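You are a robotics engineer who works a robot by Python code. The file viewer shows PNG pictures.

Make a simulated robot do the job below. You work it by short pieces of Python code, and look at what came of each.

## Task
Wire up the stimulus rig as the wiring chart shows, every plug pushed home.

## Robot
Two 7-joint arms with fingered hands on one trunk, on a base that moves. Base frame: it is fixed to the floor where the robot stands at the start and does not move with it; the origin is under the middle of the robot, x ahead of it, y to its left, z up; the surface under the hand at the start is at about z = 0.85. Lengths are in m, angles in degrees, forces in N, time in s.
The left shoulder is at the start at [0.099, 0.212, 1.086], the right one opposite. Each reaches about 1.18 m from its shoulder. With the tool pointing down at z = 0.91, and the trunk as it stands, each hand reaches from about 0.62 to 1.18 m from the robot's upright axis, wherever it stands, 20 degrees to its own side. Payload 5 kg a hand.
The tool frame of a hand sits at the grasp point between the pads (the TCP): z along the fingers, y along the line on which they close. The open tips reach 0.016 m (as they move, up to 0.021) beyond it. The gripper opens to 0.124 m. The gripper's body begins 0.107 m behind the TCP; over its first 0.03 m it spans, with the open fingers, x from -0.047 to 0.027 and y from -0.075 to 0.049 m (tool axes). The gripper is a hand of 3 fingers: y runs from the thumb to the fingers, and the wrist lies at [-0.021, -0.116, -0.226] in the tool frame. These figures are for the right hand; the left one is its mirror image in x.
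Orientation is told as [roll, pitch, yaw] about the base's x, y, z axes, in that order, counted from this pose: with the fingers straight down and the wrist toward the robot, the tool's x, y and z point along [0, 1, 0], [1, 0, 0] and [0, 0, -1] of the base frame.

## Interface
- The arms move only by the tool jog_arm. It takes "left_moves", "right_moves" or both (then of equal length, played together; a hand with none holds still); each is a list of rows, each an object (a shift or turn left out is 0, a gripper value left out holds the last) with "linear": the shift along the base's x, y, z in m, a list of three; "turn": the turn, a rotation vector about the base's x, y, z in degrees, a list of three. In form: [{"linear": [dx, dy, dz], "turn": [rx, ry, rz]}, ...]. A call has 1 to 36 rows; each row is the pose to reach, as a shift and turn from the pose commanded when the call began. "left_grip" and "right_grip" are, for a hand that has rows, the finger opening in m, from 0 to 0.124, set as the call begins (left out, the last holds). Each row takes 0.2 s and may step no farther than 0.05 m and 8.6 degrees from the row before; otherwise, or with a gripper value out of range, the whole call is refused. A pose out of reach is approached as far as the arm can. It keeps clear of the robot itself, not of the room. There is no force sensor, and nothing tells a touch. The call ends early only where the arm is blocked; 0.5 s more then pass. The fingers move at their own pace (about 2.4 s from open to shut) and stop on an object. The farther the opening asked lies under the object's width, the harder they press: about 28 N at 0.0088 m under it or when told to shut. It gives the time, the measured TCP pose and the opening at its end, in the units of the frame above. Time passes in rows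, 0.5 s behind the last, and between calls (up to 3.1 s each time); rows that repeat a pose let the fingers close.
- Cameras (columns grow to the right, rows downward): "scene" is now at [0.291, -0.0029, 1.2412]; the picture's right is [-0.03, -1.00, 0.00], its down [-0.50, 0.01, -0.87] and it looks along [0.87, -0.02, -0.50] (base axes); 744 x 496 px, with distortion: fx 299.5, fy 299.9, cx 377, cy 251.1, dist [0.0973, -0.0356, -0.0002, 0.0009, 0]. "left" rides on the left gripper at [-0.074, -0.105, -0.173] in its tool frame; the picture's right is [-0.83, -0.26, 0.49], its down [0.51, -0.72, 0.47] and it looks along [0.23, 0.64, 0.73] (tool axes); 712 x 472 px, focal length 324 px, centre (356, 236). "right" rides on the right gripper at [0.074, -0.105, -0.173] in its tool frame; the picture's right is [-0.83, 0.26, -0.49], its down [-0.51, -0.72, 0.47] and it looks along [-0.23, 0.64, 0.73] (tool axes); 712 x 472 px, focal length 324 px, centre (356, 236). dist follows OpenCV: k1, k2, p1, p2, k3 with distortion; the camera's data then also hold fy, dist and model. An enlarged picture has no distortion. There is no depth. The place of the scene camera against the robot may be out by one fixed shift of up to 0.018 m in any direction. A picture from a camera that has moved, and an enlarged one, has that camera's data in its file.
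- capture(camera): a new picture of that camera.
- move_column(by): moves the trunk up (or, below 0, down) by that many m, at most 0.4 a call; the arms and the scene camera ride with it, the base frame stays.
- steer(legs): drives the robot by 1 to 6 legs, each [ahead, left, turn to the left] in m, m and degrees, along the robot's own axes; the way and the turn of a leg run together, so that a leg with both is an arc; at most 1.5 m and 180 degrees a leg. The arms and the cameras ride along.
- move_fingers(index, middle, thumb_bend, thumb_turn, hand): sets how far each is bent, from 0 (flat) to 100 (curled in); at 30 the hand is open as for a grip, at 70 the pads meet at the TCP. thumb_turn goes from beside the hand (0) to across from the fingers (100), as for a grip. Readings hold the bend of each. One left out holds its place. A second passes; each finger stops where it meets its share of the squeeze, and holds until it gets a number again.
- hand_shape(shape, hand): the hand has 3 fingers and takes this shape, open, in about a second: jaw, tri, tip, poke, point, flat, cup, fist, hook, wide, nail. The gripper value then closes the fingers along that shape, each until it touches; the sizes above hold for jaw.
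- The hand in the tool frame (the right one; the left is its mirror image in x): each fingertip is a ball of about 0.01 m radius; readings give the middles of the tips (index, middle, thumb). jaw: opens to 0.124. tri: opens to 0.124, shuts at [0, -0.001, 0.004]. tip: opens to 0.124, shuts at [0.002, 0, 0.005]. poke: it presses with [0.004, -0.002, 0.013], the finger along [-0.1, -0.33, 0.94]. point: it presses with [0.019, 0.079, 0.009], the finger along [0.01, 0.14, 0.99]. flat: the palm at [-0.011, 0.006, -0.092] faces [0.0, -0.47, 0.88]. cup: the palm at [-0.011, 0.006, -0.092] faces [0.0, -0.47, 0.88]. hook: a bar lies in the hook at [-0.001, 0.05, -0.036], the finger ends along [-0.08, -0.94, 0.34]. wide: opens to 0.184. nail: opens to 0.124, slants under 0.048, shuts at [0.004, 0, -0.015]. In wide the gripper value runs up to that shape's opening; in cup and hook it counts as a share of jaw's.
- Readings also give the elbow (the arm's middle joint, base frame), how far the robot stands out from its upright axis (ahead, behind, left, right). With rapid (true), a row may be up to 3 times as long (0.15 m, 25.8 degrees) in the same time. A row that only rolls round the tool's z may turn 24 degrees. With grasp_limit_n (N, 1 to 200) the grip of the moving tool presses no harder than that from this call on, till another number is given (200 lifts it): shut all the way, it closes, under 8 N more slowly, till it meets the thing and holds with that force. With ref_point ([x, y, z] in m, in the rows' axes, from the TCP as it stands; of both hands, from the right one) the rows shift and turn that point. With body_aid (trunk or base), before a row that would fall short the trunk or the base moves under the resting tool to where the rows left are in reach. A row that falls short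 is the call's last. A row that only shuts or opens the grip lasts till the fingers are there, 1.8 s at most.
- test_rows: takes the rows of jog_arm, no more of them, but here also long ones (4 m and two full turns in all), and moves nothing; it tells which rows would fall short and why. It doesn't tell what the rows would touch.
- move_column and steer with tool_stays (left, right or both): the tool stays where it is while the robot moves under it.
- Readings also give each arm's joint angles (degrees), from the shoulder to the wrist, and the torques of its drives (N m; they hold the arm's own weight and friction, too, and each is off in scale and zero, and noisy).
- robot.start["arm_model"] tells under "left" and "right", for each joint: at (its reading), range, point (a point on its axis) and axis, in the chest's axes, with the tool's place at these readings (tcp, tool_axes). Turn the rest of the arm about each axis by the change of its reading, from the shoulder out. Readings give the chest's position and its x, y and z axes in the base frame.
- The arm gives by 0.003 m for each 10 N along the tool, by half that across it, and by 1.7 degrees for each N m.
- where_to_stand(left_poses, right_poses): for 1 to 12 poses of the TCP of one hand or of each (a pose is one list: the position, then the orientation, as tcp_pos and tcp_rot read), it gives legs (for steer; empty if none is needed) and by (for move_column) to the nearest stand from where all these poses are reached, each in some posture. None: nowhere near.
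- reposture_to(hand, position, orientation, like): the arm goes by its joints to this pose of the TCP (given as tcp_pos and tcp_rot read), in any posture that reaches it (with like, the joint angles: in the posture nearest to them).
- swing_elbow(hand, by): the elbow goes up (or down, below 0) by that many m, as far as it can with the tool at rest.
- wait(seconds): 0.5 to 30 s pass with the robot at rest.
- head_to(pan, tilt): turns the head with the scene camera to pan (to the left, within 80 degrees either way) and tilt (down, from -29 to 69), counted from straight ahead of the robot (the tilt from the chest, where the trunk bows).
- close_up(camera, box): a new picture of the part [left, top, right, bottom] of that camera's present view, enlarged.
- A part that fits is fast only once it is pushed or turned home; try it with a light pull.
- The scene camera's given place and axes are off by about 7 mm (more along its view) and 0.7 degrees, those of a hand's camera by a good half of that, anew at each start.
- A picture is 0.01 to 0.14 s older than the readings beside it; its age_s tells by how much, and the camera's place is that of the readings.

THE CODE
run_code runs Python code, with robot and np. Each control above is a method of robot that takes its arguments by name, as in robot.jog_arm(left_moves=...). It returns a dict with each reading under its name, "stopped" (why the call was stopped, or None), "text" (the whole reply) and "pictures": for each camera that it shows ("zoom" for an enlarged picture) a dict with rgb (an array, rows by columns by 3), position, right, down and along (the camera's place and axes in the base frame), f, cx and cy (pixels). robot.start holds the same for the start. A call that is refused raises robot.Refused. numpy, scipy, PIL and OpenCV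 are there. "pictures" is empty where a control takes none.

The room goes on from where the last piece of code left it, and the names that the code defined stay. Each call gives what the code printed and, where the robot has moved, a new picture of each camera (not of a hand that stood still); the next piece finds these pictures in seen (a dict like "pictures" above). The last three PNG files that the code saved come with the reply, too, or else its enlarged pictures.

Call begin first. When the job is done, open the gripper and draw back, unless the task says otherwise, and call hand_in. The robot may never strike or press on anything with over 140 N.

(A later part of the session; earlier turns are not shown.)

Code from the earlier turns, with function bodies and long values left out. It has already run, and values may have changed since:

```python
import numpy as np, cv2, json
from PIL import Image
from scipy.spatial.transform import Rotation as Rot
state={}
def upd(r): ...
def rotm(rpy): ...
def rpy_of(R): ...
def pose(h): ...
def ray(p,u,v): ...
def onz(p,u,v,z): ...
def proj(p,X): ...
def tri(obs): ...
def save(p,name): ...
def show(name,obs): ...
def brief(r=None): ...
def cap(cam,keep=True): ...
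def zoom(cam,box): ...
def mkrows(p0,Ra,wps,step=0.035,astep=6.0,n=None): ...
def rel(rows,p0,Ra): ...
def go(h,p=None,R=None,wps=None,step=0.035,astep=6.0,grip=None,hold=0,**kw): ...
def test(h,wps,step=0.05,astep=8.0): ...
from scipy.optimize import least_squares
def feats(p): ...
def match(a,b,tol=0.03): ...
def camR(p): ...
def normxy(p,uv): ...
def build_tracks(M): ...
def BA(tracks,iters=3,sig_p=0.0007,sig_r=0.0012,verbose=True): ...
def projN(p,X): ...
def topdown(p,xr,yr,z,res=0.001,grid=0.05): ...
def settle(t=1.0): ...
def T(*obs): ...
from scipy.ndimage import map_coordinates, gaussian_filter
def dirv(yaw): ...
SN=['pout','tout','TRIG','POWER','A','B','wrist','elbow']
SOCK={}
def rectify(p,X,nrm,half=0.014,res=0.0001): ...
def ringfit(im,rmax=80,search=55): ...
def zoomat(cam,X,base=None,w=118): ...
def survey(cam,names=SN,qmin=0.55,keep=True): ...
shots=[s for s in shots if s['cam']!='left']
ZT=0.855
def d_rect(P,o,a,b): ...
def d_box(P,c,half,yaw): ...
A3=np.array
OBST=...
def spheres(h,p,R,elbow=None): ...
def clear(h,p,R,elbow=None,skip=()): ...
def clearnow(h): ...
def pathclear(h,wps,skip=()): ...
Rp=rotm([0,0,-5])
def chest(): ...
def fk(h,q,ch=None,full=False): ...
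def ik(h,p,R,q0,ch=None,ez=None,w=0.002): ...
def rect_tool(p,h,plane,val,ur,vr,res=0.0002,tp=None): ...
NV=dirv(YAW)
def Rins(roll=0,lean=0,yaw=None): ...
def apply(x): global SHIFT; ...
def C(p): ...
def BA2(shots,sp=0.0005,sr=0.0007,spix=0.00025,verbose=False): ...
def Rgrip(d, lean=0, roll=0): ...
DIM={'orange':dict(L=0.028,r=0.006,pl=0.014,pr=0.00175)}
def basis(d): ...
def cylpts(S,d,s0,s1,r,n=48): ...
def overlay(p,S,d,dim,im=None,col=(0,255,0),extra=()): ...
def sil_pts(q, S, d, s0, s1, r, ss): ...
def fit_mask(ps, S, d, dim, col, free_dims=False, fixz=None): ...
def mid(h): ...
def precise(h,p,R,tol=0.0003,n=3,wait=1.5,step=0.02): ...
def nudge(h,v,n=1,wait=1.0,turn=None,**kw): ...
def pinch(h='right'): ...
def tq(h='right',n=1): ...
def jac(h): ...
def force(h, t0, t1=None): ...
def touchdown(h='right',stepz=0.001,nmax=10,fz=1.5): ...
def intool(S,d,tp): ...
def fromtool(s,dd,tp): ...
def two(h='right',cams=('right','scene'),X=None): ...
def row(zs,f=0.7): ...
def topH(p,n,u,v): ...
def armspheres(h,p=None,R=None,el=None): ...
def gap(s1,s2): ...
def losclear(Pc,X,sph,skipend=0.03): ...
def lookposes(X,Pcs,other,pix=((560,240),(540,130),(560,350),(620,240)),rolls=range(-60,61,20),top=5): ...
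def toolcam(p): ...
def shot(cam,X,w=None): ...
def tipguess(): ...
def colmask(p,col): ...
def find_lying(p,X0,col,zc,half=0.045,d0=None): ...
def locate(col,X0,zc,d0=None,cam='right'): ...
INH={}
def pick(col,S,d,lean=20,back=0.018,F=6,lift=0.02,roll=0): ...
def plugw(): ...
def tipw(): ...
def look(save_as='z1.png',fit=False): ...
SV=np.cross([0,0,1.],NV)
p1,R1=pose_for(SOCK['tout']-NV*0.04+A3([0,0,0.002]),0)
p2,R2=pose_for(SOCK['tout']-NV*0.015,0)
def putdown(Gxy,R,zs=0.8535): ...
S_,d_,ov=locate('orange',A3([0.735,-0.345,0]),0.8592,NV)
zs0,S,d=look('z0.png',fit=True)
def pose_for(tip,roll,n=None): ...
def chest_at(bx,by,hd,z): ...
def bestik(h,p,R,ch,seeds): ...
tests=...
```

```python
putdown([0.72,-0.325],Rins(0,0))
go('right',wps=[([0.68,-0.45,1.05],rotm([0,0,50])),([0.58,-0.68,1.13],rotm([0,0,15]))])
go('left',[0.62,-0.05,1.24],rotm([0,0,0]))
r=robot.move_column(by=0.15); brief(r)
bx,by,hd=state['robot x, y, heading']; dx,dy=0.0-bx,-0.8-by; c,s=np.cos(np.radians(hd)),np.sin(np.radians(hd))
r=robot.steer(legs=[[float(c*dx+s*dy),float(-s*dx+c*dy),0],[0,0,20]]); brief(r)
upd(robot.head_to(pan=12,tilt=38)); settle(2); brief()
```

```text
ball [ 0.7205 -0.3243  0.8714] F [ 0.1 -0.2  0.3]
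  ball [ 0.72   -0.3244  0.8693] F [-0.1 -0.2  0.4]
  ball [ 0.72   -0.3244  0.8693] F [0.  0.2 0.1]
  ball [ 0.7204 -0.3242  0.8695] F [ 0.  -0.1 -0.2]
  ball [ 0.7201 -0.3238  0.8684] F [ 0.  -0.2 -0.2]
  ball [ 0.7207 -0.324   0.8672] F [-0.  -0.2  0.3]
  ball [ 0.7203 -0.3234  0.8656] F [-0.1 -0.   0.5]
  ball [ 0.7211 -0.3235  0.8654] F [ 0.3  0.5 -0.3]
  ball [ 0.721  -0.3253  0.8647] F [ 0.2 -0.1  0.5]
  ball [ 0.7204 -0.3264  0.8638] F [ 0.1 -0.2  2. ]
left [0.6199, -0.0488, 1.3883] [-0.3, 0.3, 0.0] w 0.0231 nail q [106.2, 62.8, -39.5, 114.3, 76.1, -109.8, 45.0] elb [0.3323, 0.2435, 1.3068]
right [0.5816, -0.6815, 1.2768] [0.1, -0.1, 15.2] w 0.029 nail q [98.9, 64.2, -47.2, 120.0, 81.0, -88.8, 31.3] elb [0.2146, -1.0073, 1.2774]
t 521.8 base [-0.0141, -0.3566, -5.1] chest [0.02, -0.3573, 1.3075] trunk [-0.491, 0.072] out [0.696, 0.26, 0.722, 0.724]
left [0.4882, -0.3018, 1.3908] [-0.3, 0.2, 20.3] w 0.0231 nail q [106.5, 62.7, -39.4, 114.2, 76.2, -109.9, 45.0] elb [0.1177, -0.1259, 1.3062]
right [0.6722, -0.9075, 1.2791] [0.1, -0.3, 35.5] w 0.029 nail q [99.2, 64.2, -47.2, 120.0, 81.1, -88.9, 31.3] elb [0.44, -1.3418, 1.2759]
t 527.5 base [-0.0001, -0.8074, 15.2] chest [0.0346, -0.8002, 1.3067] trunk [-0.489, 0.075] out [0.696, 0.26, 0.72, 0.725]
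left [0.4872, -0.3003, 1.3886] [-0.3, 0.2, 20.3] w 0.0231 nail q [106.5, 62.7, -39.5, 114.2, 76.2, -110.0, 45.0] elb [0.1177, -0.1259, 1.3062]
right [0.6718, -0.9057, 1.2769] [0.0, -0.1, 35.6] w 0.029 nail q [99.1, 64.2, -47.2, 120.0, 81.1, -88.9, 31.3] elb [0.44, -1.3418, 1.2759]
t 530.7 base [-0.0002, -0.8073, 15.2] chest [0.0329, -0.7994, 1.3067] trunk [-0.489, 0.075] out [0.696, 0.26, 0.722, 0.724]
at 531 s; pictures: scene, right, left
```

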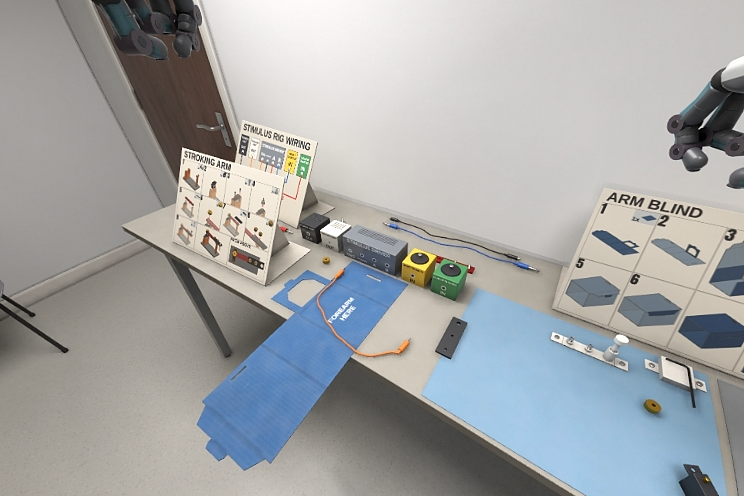

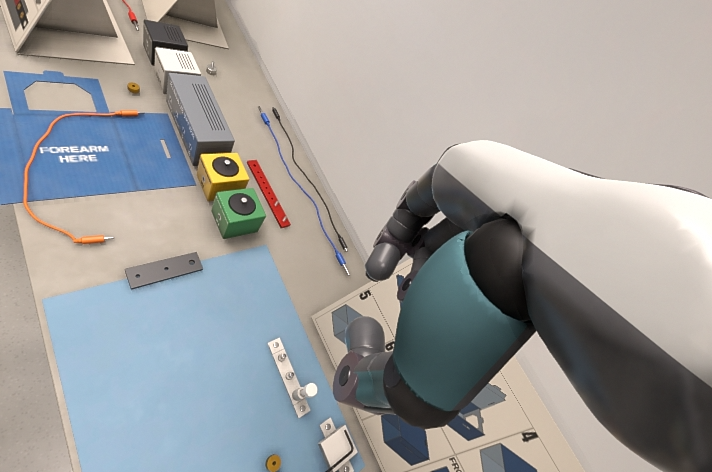

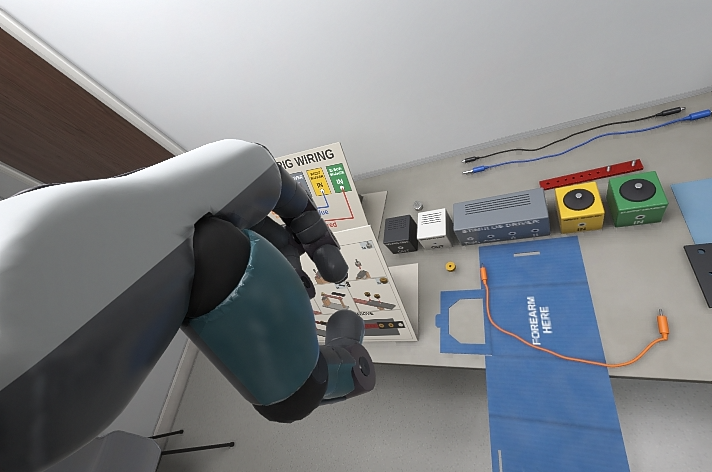

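```python
t=[survey('scene',keep=False),survey('left',keep=False)]
pr=C(cap('right',False)); Pr,Rr=pose('right')
RCAM=(Rr.T@(pr['position']-Pr),Rr.T@camR(pr))
OBST['clutter']=lambda P:d_box(P,A3([0.72,-1.02,ZT+0.02]),A3([0.14,0.16,0.05]),-5)
def viewposes(X,Pcs,other,pix=((150,240),(170,130),(150,350),(90,240),(250,130),(260,400)),rolls=range(-90,91,15),top=6,margin=0.03,Rn=None):
    out=[]; Rn=rotm([0,0,70]) if Rn is None else Rn
    for Pc in Pcs:
        Pc=A3(Pc,float); w=(X-Pc)/np.linalg.norm(X-Pc)
        for (u,v) in pix:
            dt=RCAM[1]@A3([(u-356)/324.,(v-236)/324.,1]); dt/=np.linalg.norm(dt)
            ax=np.cross(Rn@dt,w); ang=np.arctan2(np.linalg.norm(ax),(Rn@dt)@w)
            Rb=Rot.from_rotvec(ax/np.linalg.norm(ax)*ang).as_matrix()@Rn
            for ro in rolls:
                R=Rot.from_rotvec(w*np.radians(ro)).as_matrix()@Rb; p=Pc-R@RCAM[0]
                c0=min(v_[0] for v_ in clear('right',p,R).values()); g=min(gap(spheres('right',p,R),o) for o in other)
                if min(c0,g)>margin: out.append((min(c0,g,0.07)-abs(ro)*1e-4,p,R,Pc,(u,v),ro))
    out.sort(key=lambda t:-t[0]); res=[]
    for o in out[:40]:
        q,e,mg,el=ik('right',o[1],o[2],A3([110,50,-70,100,90,-60,-20.]))
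        c=min(min(v_[0] for v_ in clear('right',o[1],o[2],el).values()),min(gap(spheres('right',o[1],o[2],el),oo) for oo in other))
        if e<0.002 and mg>8 and c>margin: res.append(dict(p=o[1],R=o[2],Pc=o[3],pix=o[4],cl=round(c,3),mg=round(mg),q=np.round(q),el=el))
    res.sort(key=lambda d:-(min(d['cl'],0.06)*400+min(d['mg'],25)))
    for d in res[:top]: print(np.round(d['p'],3),np.round(rpy_of(d['R'])),d['Pc'],d['pix'],d['cl'],d['mg'],d['q'],np.round(d['el'],2))
    return res
def leftat(p,R):
    q,e,mg,el=ik('left',A3(p),R,A3([125,50,-100,90,55,-100,120.])); return spheres('left',A3(p),R,el)
X=SOCK['tout']-NV*0.008
oth=[leftat(SOCK[n]-NV*0.025-A3([0,0,0.01]),Rins(ro)) for n,ro in(('tout',0),('TRIG',0))]
VP=viewposes(X,[(0.70,-0.62,1.0),(0.68,-0.66,0.98),(0.70,-0.72,1.02),(0.66,-0.6,0.96)],oth)
```

```text
scene {'pout': [0.3, 0.2], 'tout': [0.4, -0.1], 'TRIG': [0.1, -0.1], 'POWER': [0.1, 0.2], 'A': [0.2, -0.0], 'B': [0.1, 0.1], 'wrist': [-0.0, 0.1], 'elbow': [0.0, 0.1]}
left {'pout': [-0.6, -1.6], 'tout': [-0.5, -1.6], 'TRIG': [-0.5, -1.7], 'POWER': [-0.5, -1.6], 'A': [-0.6, -1.4], 'B': [-0.7, -1.3], 'wrist': [-0.8, -1.2], 'elbow': [-1.0, -1.6]}
[ 0.862 -0.582  1.045] [-33. -55.  89.] [ 0.7  -0.72  1.02] (90, 240) 0.073 56 [ 76.  38. -65.  88.  37.   7.   8.] [ 0.5  -1.17  1.08]
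[ 0.868 -0.588  1.028] [-47. -35.  95.] [ 0.7  -0.72  1.02] (170, 130) 0.072 52 [ 75.  37. -61.  92.  44. -12. -20.] [ 0.5  -1.17  1.08]
[ 0.842 -0.569  1.074] [-55. -50. 110.] [ 0.7  -0.72  1.02] (90, 240) 0.075 54 [ 76.  38. -65.  90.  19.  11.  12.] [ 0.5  -1.17  1.08]
[ 0.848 -0.566  1.031] [-33. -50.  94.] [ 0.7  -0.72  1.02] (150, 240) 0.066 57 [ 86.  39. -80.  87.  38.  10.  12.] [ 0.52 -1.17  1.14]
[ 0.677 -0.508  1.001] [-64.   6. 158.] [ 0.7  -0.72  1.02] (260, 400) 0.077 41 [  79.   33.  -65.   95.  110.  -48. -131.] [ 0.52 -1.13  1.09]
[ 0.67  -0.447  0.967] [-67.   9. 154.] [ 0.68 -0.66  0.98] (260, 400) 0.065 43 [  76.   27.  -66.   93.  100.  -41. -129.] [ 0.51 -1.08  1.06]
at 531 s; pictures: 780_zoom.png, 781_zoom.png, 782_zoom.png
```

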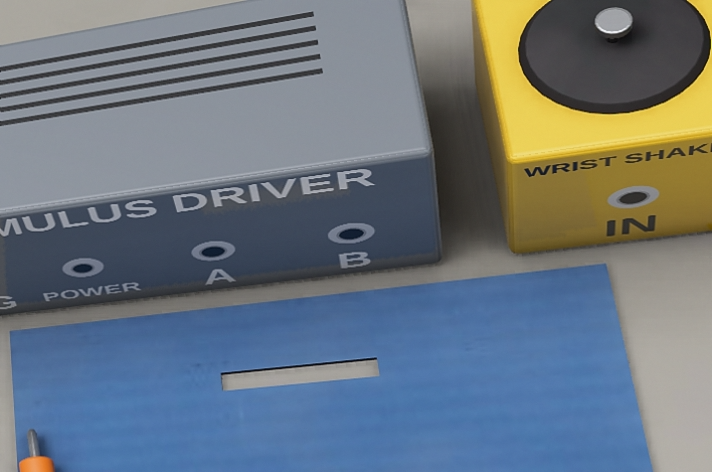

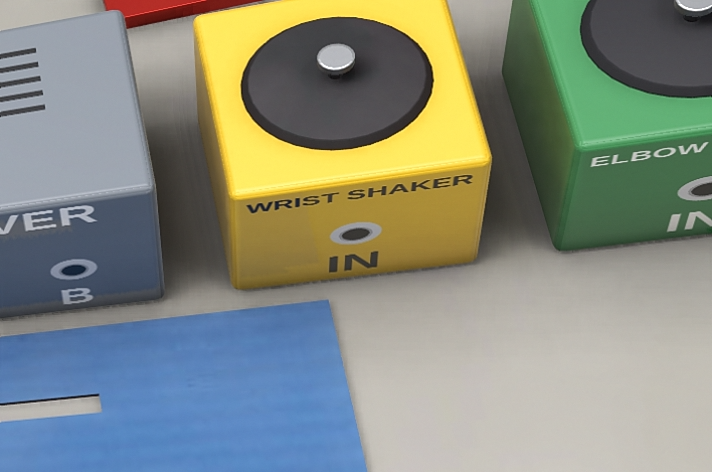

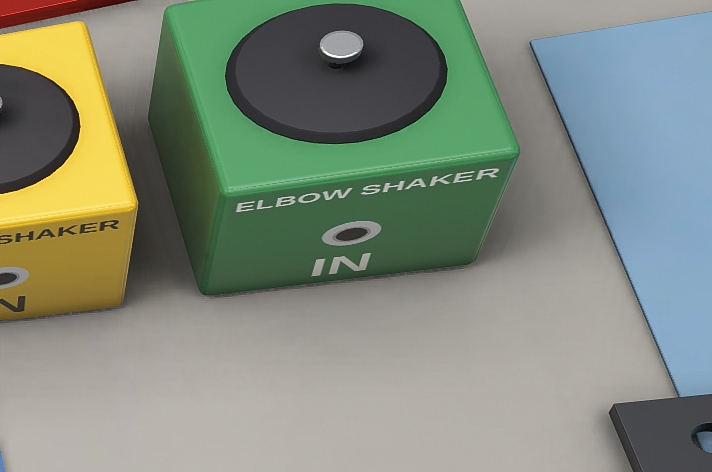

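```python
H='left'; V='right'
def shot(cam,X,w=None):
    return zoomat(cam,X,w=w or(124 if cam=='scene' else 118))
def safe_go(h,wps,margin=0.025,skip=(),**kw):
    o='left' if h=='right' else 'right'; osp=armspheres(o); p0,Ra=pose(h); q=A3(state[h+'_joint angles'],float); worst=(9,)
    for i,(p,R) in enumerate(mkrows(p0,Ra,wps,0.025,6)):
        c=clear(h,p,R,skip=skip); k=next(iter(c)); g=gap(spheres(h,p,R),osp)
        worst=min(worst,(c[k][0],k,c[k][1]),(round(g,3),'other',0))
    if worst[0]<margin: raise RuntimeError(f'path too tight {worst}')
    p0,Ra=pose(h); r=robot.test_rows(**{h+'_moves':rel([(A3(p,float),R) for p,R in wps],p0,Ra)})
    if 'fall short' in r['text'].split('\n')[0] and 'would' in r['text'].split('\n')[0]: print(r['text'].split('\n')[0])
    return go(h,wps=wps,**kw)
def pick(col,S,d,lean=0,back=0.016,F=5,lift=0.02,roll=0,F2=28):
    G=S-d*back; Rg=Rgrip(d,lean,roll); r=DIM[col]['r']
    go(H,G+A3([0,0,0.03])-Rg@mid(H),Rg,step=0.012,astep=5,grip=2*r+0.0105); settle(1.5)
    go(H,G+A3([0,0,0.0145-r])-Rg@mid(H),Rg,step=0.006); settle(1.0)
    dv=G-pinch(H); dv[2]=0
    if np.linalg.norm(dv)>0.0012: nudge(H,dv*0.7,wait=0.5)
    ok=touchdown(H)
    upd(robot.jog_arm(**{H+'_moves':[{}]*8,H+'_grip':0.0},grasp_limit_n=F)); settle(1.0)
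    s,dd=intool(S,d,pose(H)); s[1]=mid(H)[1]+dd[1]*back; INH.update(col=col,s=s,d=dd)
    nudge(H,[0,0,lift],n=max(1,int(round(lift/0.007))),wait=0.5)
    if F2: upd(robot.jog_arm(**{H+'_moves':[{}]*5,H+'_grip':0.0},grasp_limit_n=F2)); settle(1.0)
    print('width',state[H+'_grip_width'],'in hand',s,dd)
def touchdown(h='right',stepz=0.001,nmax=12,fz=1.5):
    nudge(h,[0,0,-stepz],wait=0.5); t0=tq(h)
    for i in range(nmax):
        nudge(h,[0,0,-stepz],wait=0.5); F=force(h,t0)
        if F[2]>fz: print('touch at',pinch(h),np.round(F,1)); return True
    print('no touch',pinch(h)); return False
def plugw(): return fromtool(INH['s'],INH['d'],pose(H))
VP=viewposes(X,[(0.66,-0.70,1.01),(0.67,-0.72,1.02)],oth,pix=((170,130),(150,240)),top=3)
vp=VP[0]
safe_go('right',[([0.74,-0.72,1.16],rotm([-20,-15,70])),(vp['p'],vp['R'])]); 
Rl=Rins(0,0)
safe_go('left',[([0.6,-0.35,1.15],rotm([0,0,50])),([0.70,-0.33,0.93],Rl)]); settle(2); brief(); print(clearnow('left'),clearnow('right'),gap(armspheres('left'),armspheres('right')))
S_,d_,ov=locate('orange',A3([0.725,-0.325,0]),0.8592,NV,cam='left'); save(ov,'z1.png')
```

```text
[ 0.825 -0.573  1.036] [-37. -49.  94.] [ 0.67 -0.72  1.02] (150, 240) 0.07 51 [ 78.  40. -69.  93.  45.   3.  -3.] [ 0.5  -1.19  1.1 ]
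[ 0.844 -0.597  1.032] [-49. -34.  93.] [ 0.67 -0.72  1.02] (170, 130) 0.071 46 [ 70.  38. -57.  98.  26. -16.  -6.] [ 0.48 -1.17  1.05]
[ 0.837 -0.581  1.026] [-51. -35.  92.] [ 0.66 -0.7   1.01] (170, 130) 0.06 45 [ 69.  36. -57.  99.  15. -18.   2.] [ 0.48 -1.16  1.04]
left [0.7004, -0.3321, 0.9293] [-0.1, 0.0, 84.8] w 0.0231 nail q [84.0, 37.2, -67.2, 89.6, 33.7, -109.7, 108.9] elb [0.2754, -0.2401, 1.1297]
right [0.8251, -0.5746, 1.0374] [-36.4, -49.5, 93.5] w 0.029 nail q [79.1, 40.9, -71.5, 93.6, 58.3, 4.4, -14.9] elb [0.5043, -1.1876, 1.1035]
t 539.4 base [-0.0002, -0.8073, 15.2] chest [0.033, -0.798, 1.3084] trunk [-0.489, 0.075] out [0.869, 0.26, 0.568, 0.591]
{'table': (0.079, 0), 'boxes': (0.092, 3), 'stroke': (0.105, 4)} {'boxes': (0.072, 2), 'clutter': (0.089, 19), 'table': (0.139, 14)} 0.08164007877646247
plug [ 0.7461 -0.3263  0.8592] yaw -1.4 err 0.04
at 539 s; pictures: scene, right, left, z1.png
```

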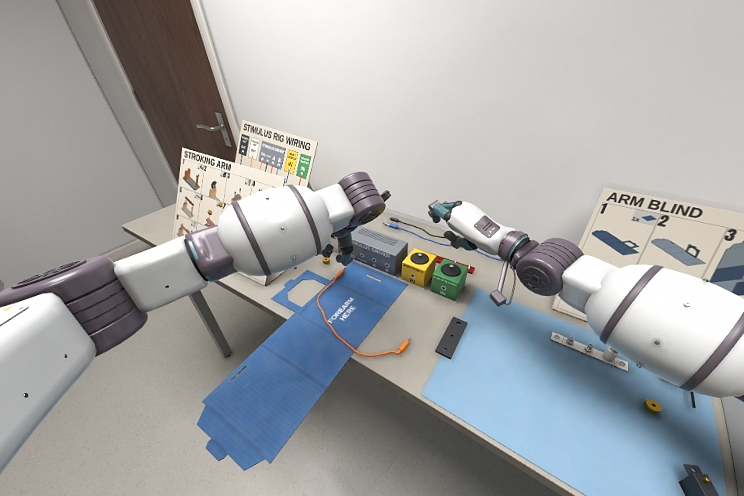

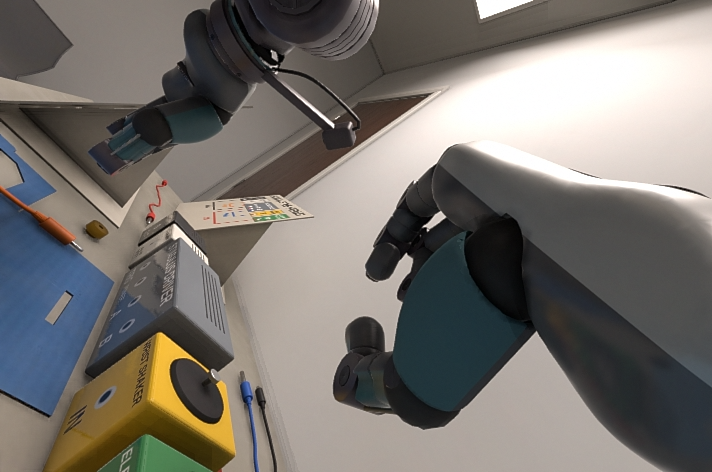

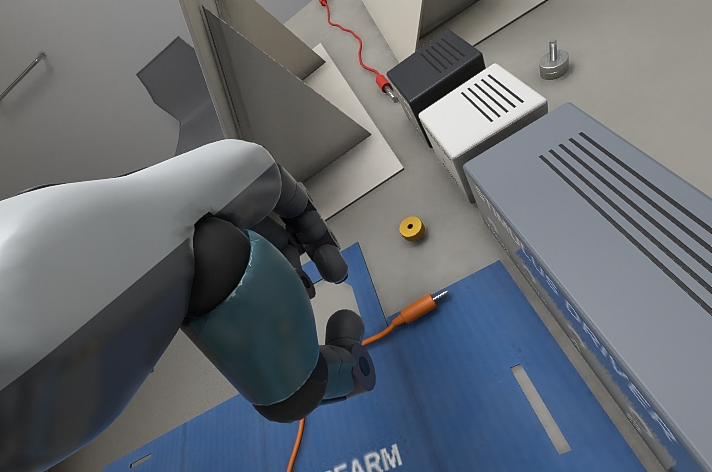

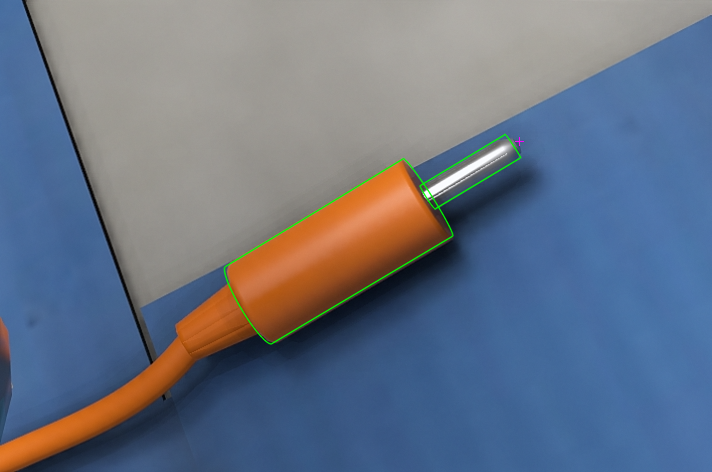

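```python
r=robot.swing_elbow(hand='left',by=0.12); brief(r)
pick('orange',S_,d_,roll=3)
def look(save_as='z1.png',fit=False,cams=('left','right'),upd_=False):
    S,d=plugw(); col=INH['col']; zs=[shot(c,S) for c in cams]; zs=[z for z in zs if z is not None]
    if fit:
        S,d,dm,e=fit_mask(zs,S,d,DIM[col],col); s,dd=intool(S,d,pose(H)); print('fit',s,dd,round(e,2))
        if upd_: INH['s'],INH['d']=s,dd
    save(row([overlay(z,S,d,DIM[col]) for z in zs],1),save_as); return zs,S,d
zs,S,d=look(fit=True); brief(); print(state['left_fingertips'])
```

```text
left [0.7008, -0.3302, 0.929] [-0.1, 0.0, 84.8] w 0.0231 nail q [104.7, 39.2, -98.1, 89.5, 53.5, -97.4, 122.0] elb [0.2989, -0.2188, 1.2493]
right [0.8249, -0.5746, 1.0369] [-36.5, -49.5, 93.4] w 0.029 nail q [79.1, 40.9, -71.6, 93.5, 58.3, 4.5, -14.8] elb [0.5039, -1.1862, 1.1074]
t 541.0 base [-0.0002, -0.8073, 15.2] chest [0.0328, -0.798, 1.3087] trunk [-0.489, 0.075] out [0.869, 0.26, 0.573, 0.59]
touch at [ 0.7292 -0.3267  0.8634] [-0.4  0.2  1.6]
width 0.0019 in hand [-0.0209 -0.0024 -0.011 ] [-1.     -0.0011  0.0052]
fit [-0.0209 -0.0088 -0.0142] [-0.9842 -0.1506 -0.0934] 2.34
left [0.7268, -0.3231, 0.8685] [-0.2, -2.8, 88.6] w 0.0019 nail q [100.8, 33.9, -99.8, 80.3, 50.4, -95.4, 124.9] elb [0.3273, -0.2528, 1.217]
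right [0.8251, -0.5749, 1.0374] [-36.5, -49.4, 93.6] w 0.029 nail q [79.1, 41.0, -71.5, 93.6, 58.3, 4.4, -14.9] elb [0.502, -1.1857, 1.1055]
t 558.0 base [-0.0002, -0.8073, 15.2] chest [0.0331, -0.798, 1.3083] trunk [-0.489, 0.075] out [0.879, 0.26, 0.537, 0.591]
[[-0.0058, 0.0102, -0.0141], [0.0128, -0.0025, -0.0719], [-0.0026, -0.0133, -0.0169]]
at 558 s; pictures: scene, left, z1.png
```

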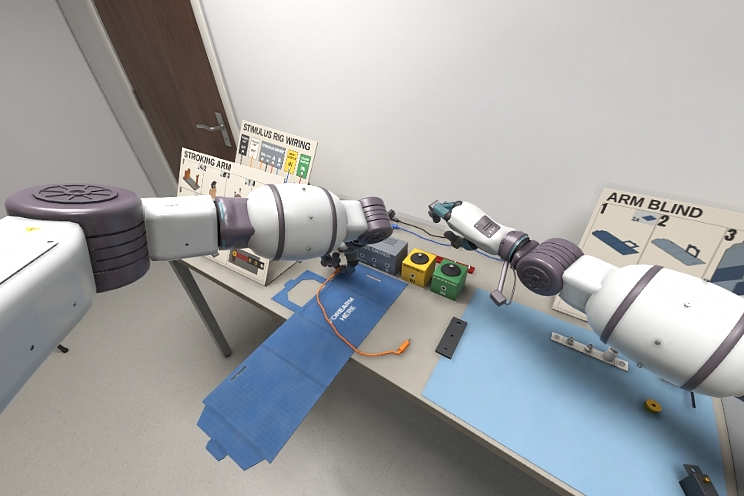

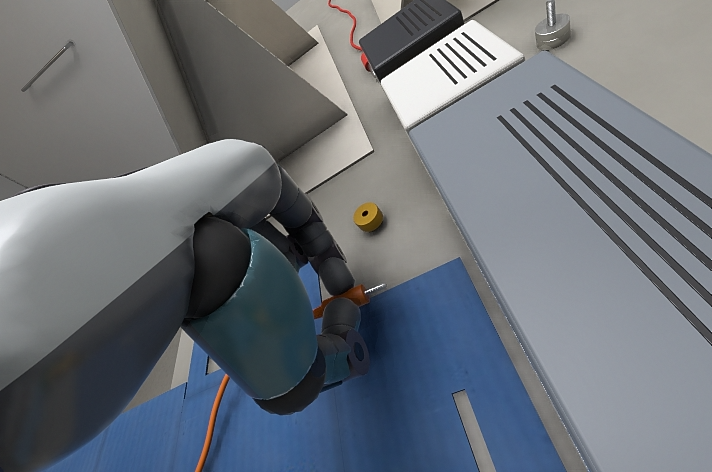

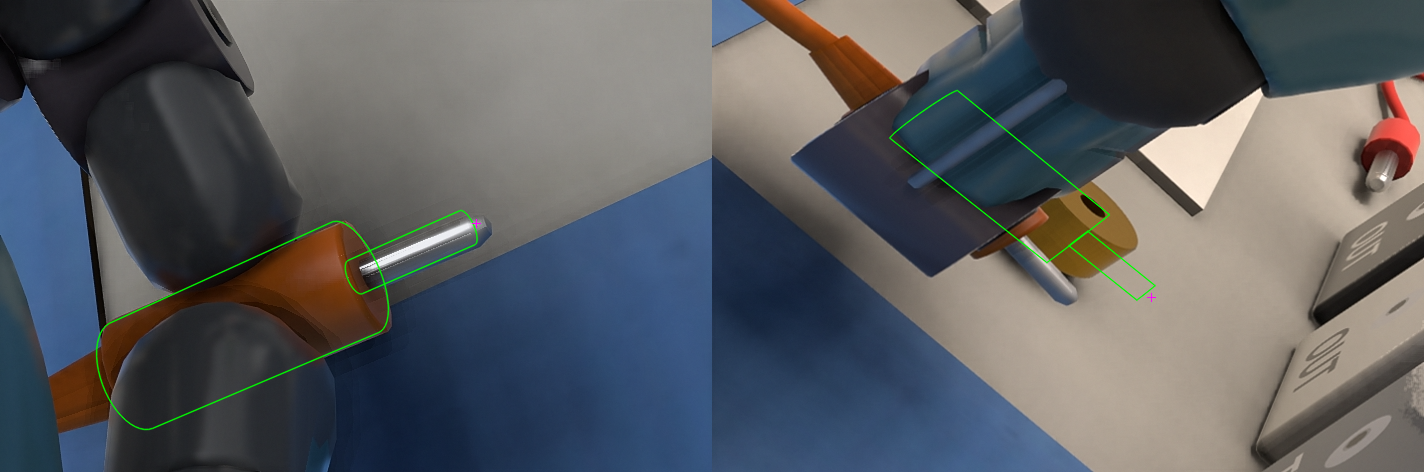

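```python
DIM['orange'].update(rl=0.010,rr0=0.0041,rr1=0.0029)
def overlay(p,S,d,dim,im=None,col=(0,255,0),extra=()):
    im=np.asarray(p['rgb']).astype(np.uint8).copy() if im is None else im; q=C(p); L=dim['L']
    parts=[cylpts(S,d,-L,0,dim['r']),np.vstack([cylpts(S,d,0,dim['pl']-dim['pr']*0.9,dim['pr']),cylpts(S,d,dim['pl'],dim['pl'],dim['pr']*0.5)])]
    if 'rl' in dim: parts.append(np.vstack([cylpts(S,d,-L,-L,dim['rr0']),cylpts(S,d,-L-dim['rl'],-L-dim['rl'],dim['rr1'])]))
    for P_ in parts:
        uv=projN(q,P_)-0.5; hull=cv2.convexHull((uv*16).astype(np.int32)); cv2.polylines(im,[hull],True,col,1,cv2.LINE_AA,4)
    for X in list(extra):
        uv=projN(q,X)-0.5; cv2.drawMarker(im,(int(round(uv[0])),int(round(uv[1]))),(255,0,255),0,11)
    return im
def mfit(obs,S,d,dim):
    a,b_=basis(d)
    def un(x):
        dd=d+a*x[3]+b_*x[4]; return S+x[:3],dd/np.linalg.norm(dd)
    def res(x):
        S_,d_=un(x); r=[]
        for z,o in obs:
            q=C(z); sc=np.linalg.norm(S_-q['position'])/q['f']*1000
            P1=projN(q,S_+d_*dim['pl']); P0=projN(q,S_-d_*(dim['L']+dim['rl'])); e=(P1-P0)/np.linalg.norm(P1-P0); nn=A3([-e[1],e[0]])
            if 'tip' in o: r+=list((P1-o['tip'])*sc)
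            if 'rel' in o: r+=[(P0-o['rel'])@nn*sc,(P0-o['rel'])@e*sc*0.4]
            if 'sh' in o: r+=list((projN(q,S_)-o['sh'])*sc*0.7)
            for pt in o.get('ax',[]): r.append((A3(pt)-P0)@nn*sc)
        return np.r_[r,x[:3]*10,x[3:]*0.3]
    s=least_squares(res,np.zeros(5),x_scale=[1e-3]*3+[0.05]*2); print('res',np.round(s.fun[:-5],2)); return un(s.x)
def edgefit(zs,S,d,dim,segs=None,rng=(5,3,2),prior=1.0):
    # refine on image edges along the sides of pin, barrel and relief
    L=dim['L']; a,b_=basis(d); S0,d0=S.copy(),d.copy()
    segs=[(np.linspace(0.003,dim['pl']-0.003,10),lambda s:dim['pr']),(np.linspace(-L+0.001,-0.001,22),lambda s:dim['r']),(np.linspace(-L-dim['rl']+0.001,-L-0.002,6),lambda s:np.interp(s,[-L-dim['rl'],-L],[dim['rr1'],dim['rr0']]))]
    def model(q,S_,d_):
        P=[sil_pts(q,S_,d_,0,0,rf(s),[s]) for ss,rf in segs for s in ss]
        return projN(q,np.vstack(P+[S_+d_*(dim['pl']-0.0002)]*6))
    def un(x):
        dd=d0+a*x[3]+b_*x[4]; return S0+x[:3],dd/np.linalg.norm(dd)
    x=np.zeros(5); G=[(C(z),gaussian_filter(np.asarray(z['rgb']).astype(float),(0.8,0.8,0))) for z in zs]
    for rg in rng:
        S_,d_=un(x); tg=[]
        for q,im in G:
            uv=model(q,S_,d_); e=projN(q,S_+d_*0.01)-projN(q,S_-d_*0.01); e/=np.linalg.norm(e); N=np.tile(A3([-e[1],e[0]]),(len(uv),1)); N[-6:]=e
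            ts=np.arange(-rg-1,rg+1.01,0.5); P=uv[:,None]+ts[None,:,None]*N[:,None]-0.5
            v=np.stack([map_coordinates(im[...,c],[P[...,1],P[...,0]],order=1,mode='nearest') for c in range(3)],-1)
            g=np.linalg.norm(v[:,4:]-v[:,:-4],axis=2); k=g.argmax(1); w=(g.max(1)>14)&(k>0)&(k<g.shape[1]-1)
            tg.append((q,uv+ts[2:-2][k][:,None]*N,N,w*1.0,np.linalg.norm(S_-q['position'])/q['f']*1000))
        def res(x):
            S_,d_=un(x); return np.r_[np.concatenate([np.sum((model(q,S_,d_)-t)*N,1)*w*sc for q,t,N,w,sc in tg]),x[:3]*150*prior,x[3:]*3*prior]
        x=least_squares(res,x,x_scale=[1e-3]*3+[0.05]*2,loss='cauchy',f_scale=0.15).x
    return un(x)
S,d=plugw()
S,d=mfit([(zs[0],dict(tip=(490,226),ax=[(362,278),(60,405)])),(zs[1],dict(tip=(363,300),rel=(116,46)))],S,d,DIM['orange']); print(intool(S,d,pose(H)))
S,d=edgefit(zs,S,d,DIM['orange']); print(intool(S,d,pose(H)))
INH['s'],INH['d']=intool(S,d,pose(H))
save(row([overlay(z,S,d,DIM['orange']) for z in zs],1),'z1.png')
```

```text
res [-1.86  0.18  0.26 -0.05  0.16  1.33  0.08  0.53]
(array([-0.0169, -0.003 , -0.0046]), array([-0.9939, -0.0471,  0.1   ]))
(array([-0.017 , -0.0033, -0.0049]), array([-0.9932, -0.0724,  0.0912]))
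at 558 s; pictures: z1.png
```

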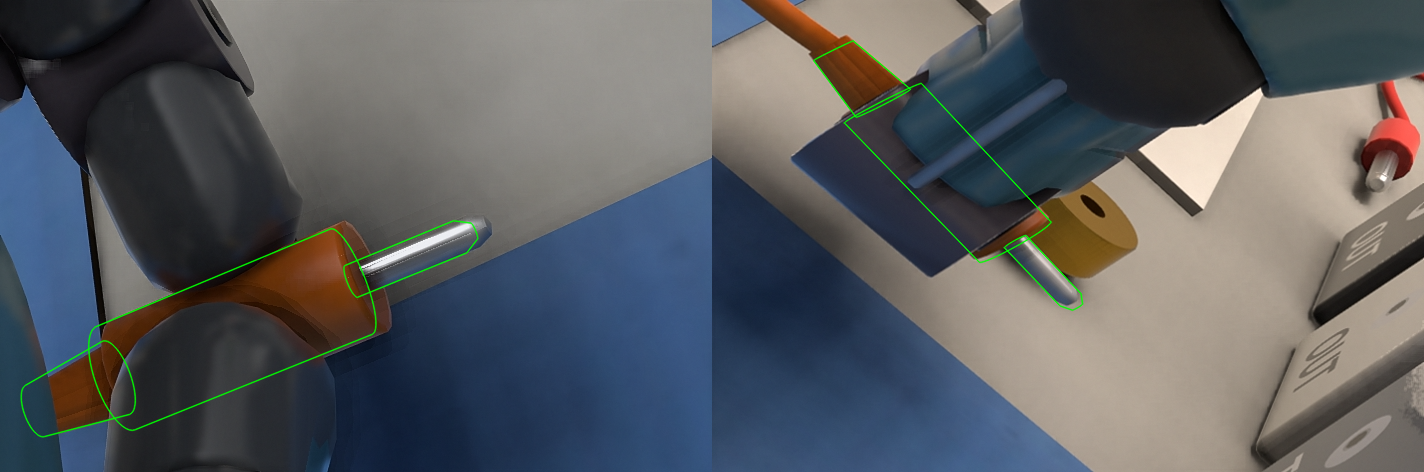

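```python
t=survey('right',keep=False); save(t,'t.png')
z=shot('right',SOCK['POWER']); save(overlay(z,S,d,DIM['orange'],extra=[SOCK[n] for n in SN]),'z1.png')
print(state['right_tcp_pos'],state['right_tcp_rot'],fk('right',state['right_joint angles'])[0],rpy_of(fk('right',state['right_joint angles'])[1]))
print(state['left_tcp_pos'],state['left_tcp_rot'],fk('left',state['left_joint angles'])[0],rpy_of(fk('left',state['left_joint angles'])[1]))
```

```text
right {'tout': [-7.6, 5.6], 'TRIG': [-4.5, 5.0], 'POWER': [-4.6, 5.1], 'A': [-5.0, 5.5], 'B': [-3.9, 5.3], 'wrist': [-1.6, 5.0]}
[0.8251, -0.5749, 1.0374] [-36.5, -49.4, 93.6] [ 0.8256 -0.575   1.038 ] [-36.4631 -49.4368  93.4013]
[0.7268, -0.3231, 0.8685] [-0.2, -2.8, 88.6] [ 0.7264 -0.3237  0.8694] [-0.289  -2.7827 88.617 ]
at 558 s; pictures: t.png, z1.png
```

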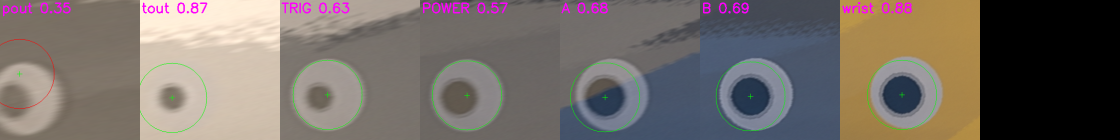

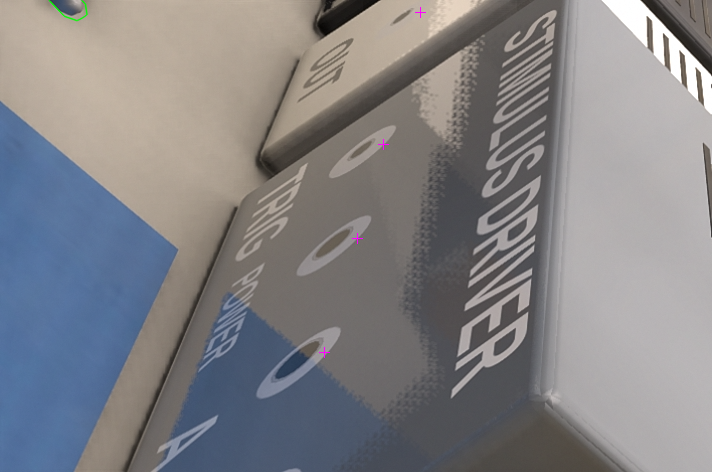

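```python
import glob,os
fs=sorted(glob.glob('*_zoom.png'),key=lambda f:int(f.split('_')[0])); print(len(fs),fs[-3:])
for f in fs:
    if 765<=int(f.split('_')[0])<=775:
        im=Image.open(f); print(f,im.size,{k:str(v)[:400] for k,v in im.info.items()} if f.startswith('767') else '')
t=survey('right',keep=True,names=['TRIG','POWER','A','B','wrist']); t=survey('scene',keep=True,names=['B','wrist','elbow'])
x2=BA2(shots); print(np.round(x2[45:].reshape(-1,6)[-2:]*[1000,1000,1000,57.3,57.3,57.3],2))
```

```text
0 []
right {'TRIG': [-4.5, 5.0], 'POWER': [-4.6, 5.1], 'A': [-5.0, 5.5], 'B': [-3.9, 5.3], 'wrist': [-1.6, 5.0]}
scene {'B': [0.1, 0.0], 'wrist': [-0.1, 0.0], 'elbow': [-0.0, 0.1]}
scene t mm [ 0.86 -1.24  7.58] r deg [ 0.237 -0.488  0.645] sd [0.89 0.79 0.81]
left t mm [ 4.52 -0.34  2.81] r deg [ 0.074  0.183 -0.259] sd [0.63 0.82 0.57]
right t mm [-2.47 -1.66  4.43] r deg [ 0.37  -0.189 -0.034] sd [0.63 0.64 0.49]
shift [  5.6271   2.0406 -13.1196] [0.791  1.0402 1.4319]
pout [ 0.8289 -0.1411  0.88  ] [0.53 0.5  0.74]
tout [ 0.82   -0.2306  0.8801] [0.45 0.49 0.73]
TRIG [ 0.8125 -0.3122  0.88  ] [0.39 0.48 0.73]
POWER [ 0.8084 -0.356   0.8799] [0.37 0.47 0.73]
A [ 0.8041 -0.3998  0.88  ] [0.35 0.47 0.72]
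B [ 0.8    -0.4436  0.88  ] [0.35 0.46 0.72]
wrist [ 0.7923 -0.5252  0.88  ] [0.36 0.46 0.71]
elbow [ 0.7838 -0.6149  0.88  ] [0.43 0.45 0.73]
[[ 0.45 -0.05  0.33  0.02  0.02  0.  ]
 [-0.03  0.01 -0.03 -0.   -0.   -0.  ]]
at 558 s; pictures: 833_zoom.png, 834_zoom.png, 835_zoom.png
```

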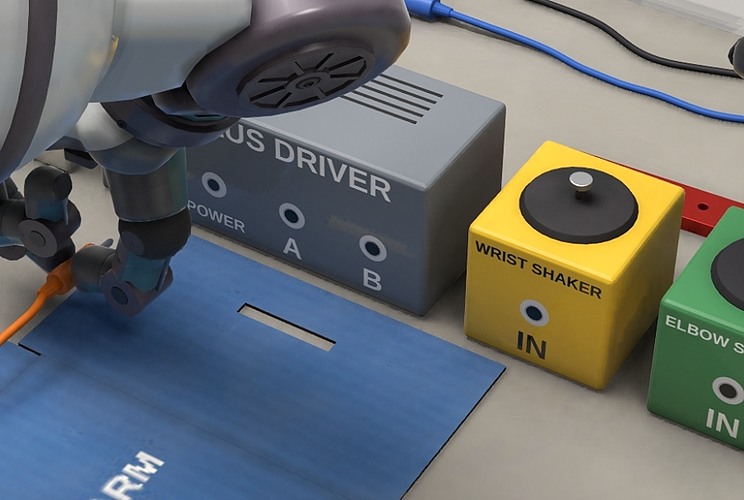

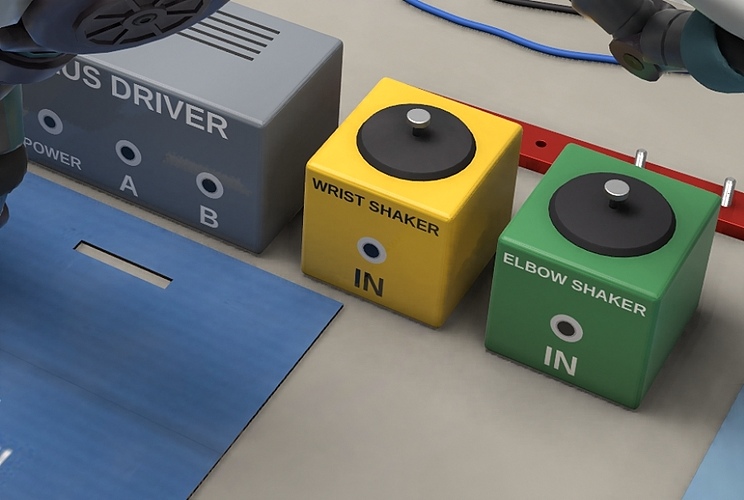

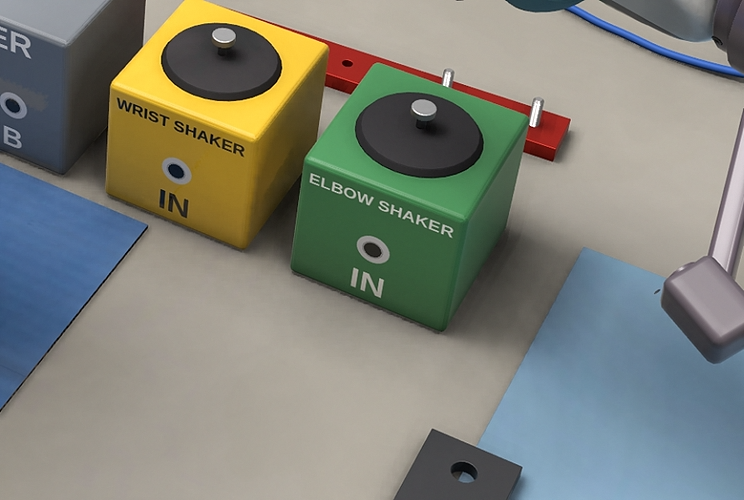

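```python
apply(x2); ZT=0.85
pr=C(cap('right',False)); Pr,Rr=pose('right'); RCAM=(Rr.T@(pr['position']-Pr),Rr.T@camR(pr))
zs=zs[:2]+[shot('scene',S)]
S,d=mfit([(zs[0],dict(tip=(490,226),ax=[(362,278),(60,405)])),(zs[1],dict(tip=(363,300),rel=(116,46)))],S,d,DIM['orange']); print(intool(S,d,pose(H)))
S,d=edgefit(zs[:2],S,d,DIM['orange']); print(intool(S,d,pose(H)),d)
INH['s'],INH['d']=intool(S,d,pose(H))
def crop(im,c,half=(118,118),f=2):
    im=np.asarray(im).astype(np.uint8); M_=np.float32([[f,0,-f*(c[0]-0.5)+f*half[0]],[0,f,-f*(c[1]-0.5)+f*half[1]]])
    return cv2.warpAffine(im,M_,(int(2*f*half[0]),int(2*f*half[1])),flags=cv2.INTER_CUBIC)
def show3(zs,S,d,name='z1.png',extra=()):
    ims=[]
    for z in zs:
        q=C(z); c=projN(q,S-d*0.006); pxmm=q['f']/np.linalg.norm(S-q['position'])/1000; f=7.0/pxmm
        zz=dict(q); zz['f']=q['f']*f; zz['fy']=q.get('fy',q['f'])*f; zz['cx']=(q['cx']-c[0])*f+240; zz['cy']=(q['cy']-c[1])*f+220
        zz['rgb']=cv2.warpAffine(np.asarray(z['rgb']).astype(np.uint8),np.float32([[f,0,-f*(c[0]-0.5)+239.5],[0,f,-f*(c[1]-0.5)+219.5]]),(480,440),flags=cv2.INTER_CUBIC)
        ims.append(zz)
    top=np.hstack([z['rgb'] for z in ims]); bot=np.hstack([overlay(z,S,d,DIM[INH['col']],extra=extra) for z in ims])
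    save(np.vstack([top,bot]),name); return ims
cz=show3(zs,S,d)
```

```text
res [-1.5   0.1   0.21 -0.05  0.17  1.19  0.02  0.16]
(array([-0.0187, -0.0051, -0.0052]), array([-0.9939, -0.0501,  0.0981]))
(array([-0.0183, -0.0053, -0.0054]), array([-0.9931, -0.0631,  0.0992])) [ 0.9917 -0.0826 -0.0987]
at 558 s; pictures: z1.png
```

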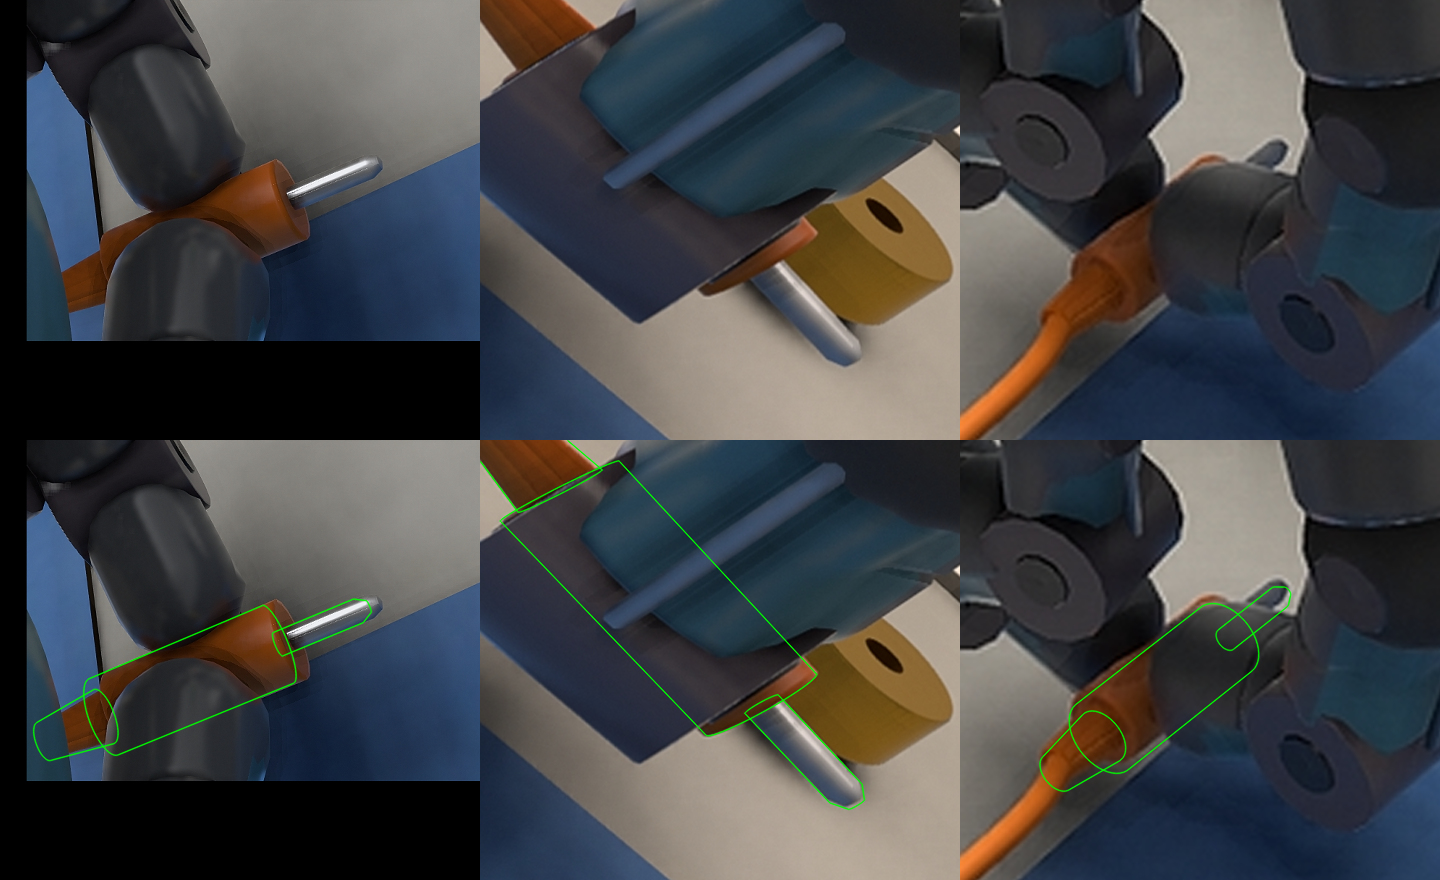

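```python
INH['s']=INH['s']+A3([-0.0005,0.002,-0.001])
def pose_for(tip,roll,n=None):
    n=NV if n is None else n; Rb=Rins(roll,0,np.degrees(np.arctan2(n[1],n[0]))); a=Rb@INH['d']; ax=np.cross(a,n)
    R=Rot.from_rotvec(ax/(np.linalg.norm(ax)+1e-12)*np.arctan2(np.linalg.norm(ax),a@n)).as_matrix()@Rb
    return tip-R@(INH['s']+INH['d']*DIM[INH['col']]['pl']),R
CORR={}
def ringcorr(cam,target,names=None,verbose=True):
    base=cap(cam,False); q=C(base); names=names or sorted(SN,key=lambda n:np.linalg.norm(SOCK[n]-SOCK[target]))[:5]; E=[];W=[];rep={}
    for n in names:
        z=zoomat(cam,SOCK[n],base)
        if z is None: continue
        im,a,b_=rectify(z,SOCK[n],NV); c,ql,s=ringfit(im)
        if ql<0.55 or s<150: continue
        X=SOCK[n]+(c[0]*a+c[1]*b_)*1e-4; w=(X-q['position']); w/=np.linalg.norm(w); e=(X-SOCK[n]); e-=(e@w)*w
        E.append(e); W.append(ql**2/(0.04+np.linalg.norm(SOCK[n]-SOCK[target]))**2); rep[n]=np.round(e*1000,1).tolist()
    CORR[cam]=-np.average(E,axis=0,weights=W) if E else np.zeros(3)
    if verbose: print(cam,'corr mm',np.round(CORR[cam]*1000,2),rep)
def cshot(cam,X):
    z=shot(cam,X)
    if z is None: return None
    q=C(z); q['position']=q['position']+CORR.get(cam,0); return q
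def inframe(X,n):
    v=X-SOCK[n]; return np.round(A3([v@NV,v@SV,v[2]])*1000,2)
def ang(d): return np.round([np.degrees(np.arctan2(d@SV,d@NV)),np.degrees(np.arcsin(d[2]))],1)
ROLL=12
p1,R1=pose_for(SOCK['tout']-NV*0.035+A3([0,0,0.003]),ROLL); p2,R2=pose_for(SOCK['tout']-NV*0.010,ROLL)
print(pathclear('left',[(p1,R1),(p2,R2)],skip=('table',)),rpy_of(R1))
go('left',wps=[(p1,R1),(p2,R2)],step=0.008,astep=3); settle(2); brief(); print(clearnow('left'))
ringcorr('right','tout'); ringcorr('scene','tout')
S,d=plugw(); zs=[cshot(c,S) for c in('left','right','scene')]
cz=show3(zs,S,d,extra=[SOCK['tout']])
```

```text
(0.026, 'boxes', 2, [0.778, -0.223, 0.872]) [ -6.4592 -11.7958  88.3978]
left [0.7777, -0.2252, 0.8722] [-6.6, -11.9, 88.8] w 0.0019 nail q [100.7, 33.1, -102.5, 69.7, 40.5, -87.5, 122.8] elb [0.33, -0.2568, 1.2164]
right [0.8251, -0.5749, 1.0374] [-36.5, -49.5, 93.5] w 0.029 nail q [79.1, 40.9, -71.7, 93.5, 58.3, 4.5, -14.8] elb [0.5025, -1.1883, 1.108]
t 564.1 base [-0.0002, -0.8073, 15.2] chest [0.0327, -0.7994, 1.3084] trunk [-0.489, 0.075] out [0.934, 0.26, 0.532, 0.591]
{'table': (0.023, 2), 'boxes': (0.026, 2), 'stroke': (0.063, 9)}
right corr mm [0.59 0.03 0.73] {'TRIG': [-0.6, -0.0, -0.7], 'pout': [-0.6, -0.1, -0.9], 'POWER': [-0.6, 0.0, -0.6], 'A': [-0.5, -0.1, -0.6]}
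scene corr mm [-0.03  0.09  0.02] {'TRIG': [0.0, -0.0, 0.0], 'POWER': [-0.0, -0.1, -0.1], 'A': [0.1, -0.2, 0.0]}
at 564 s; pictures: scene, left, z1.png
```

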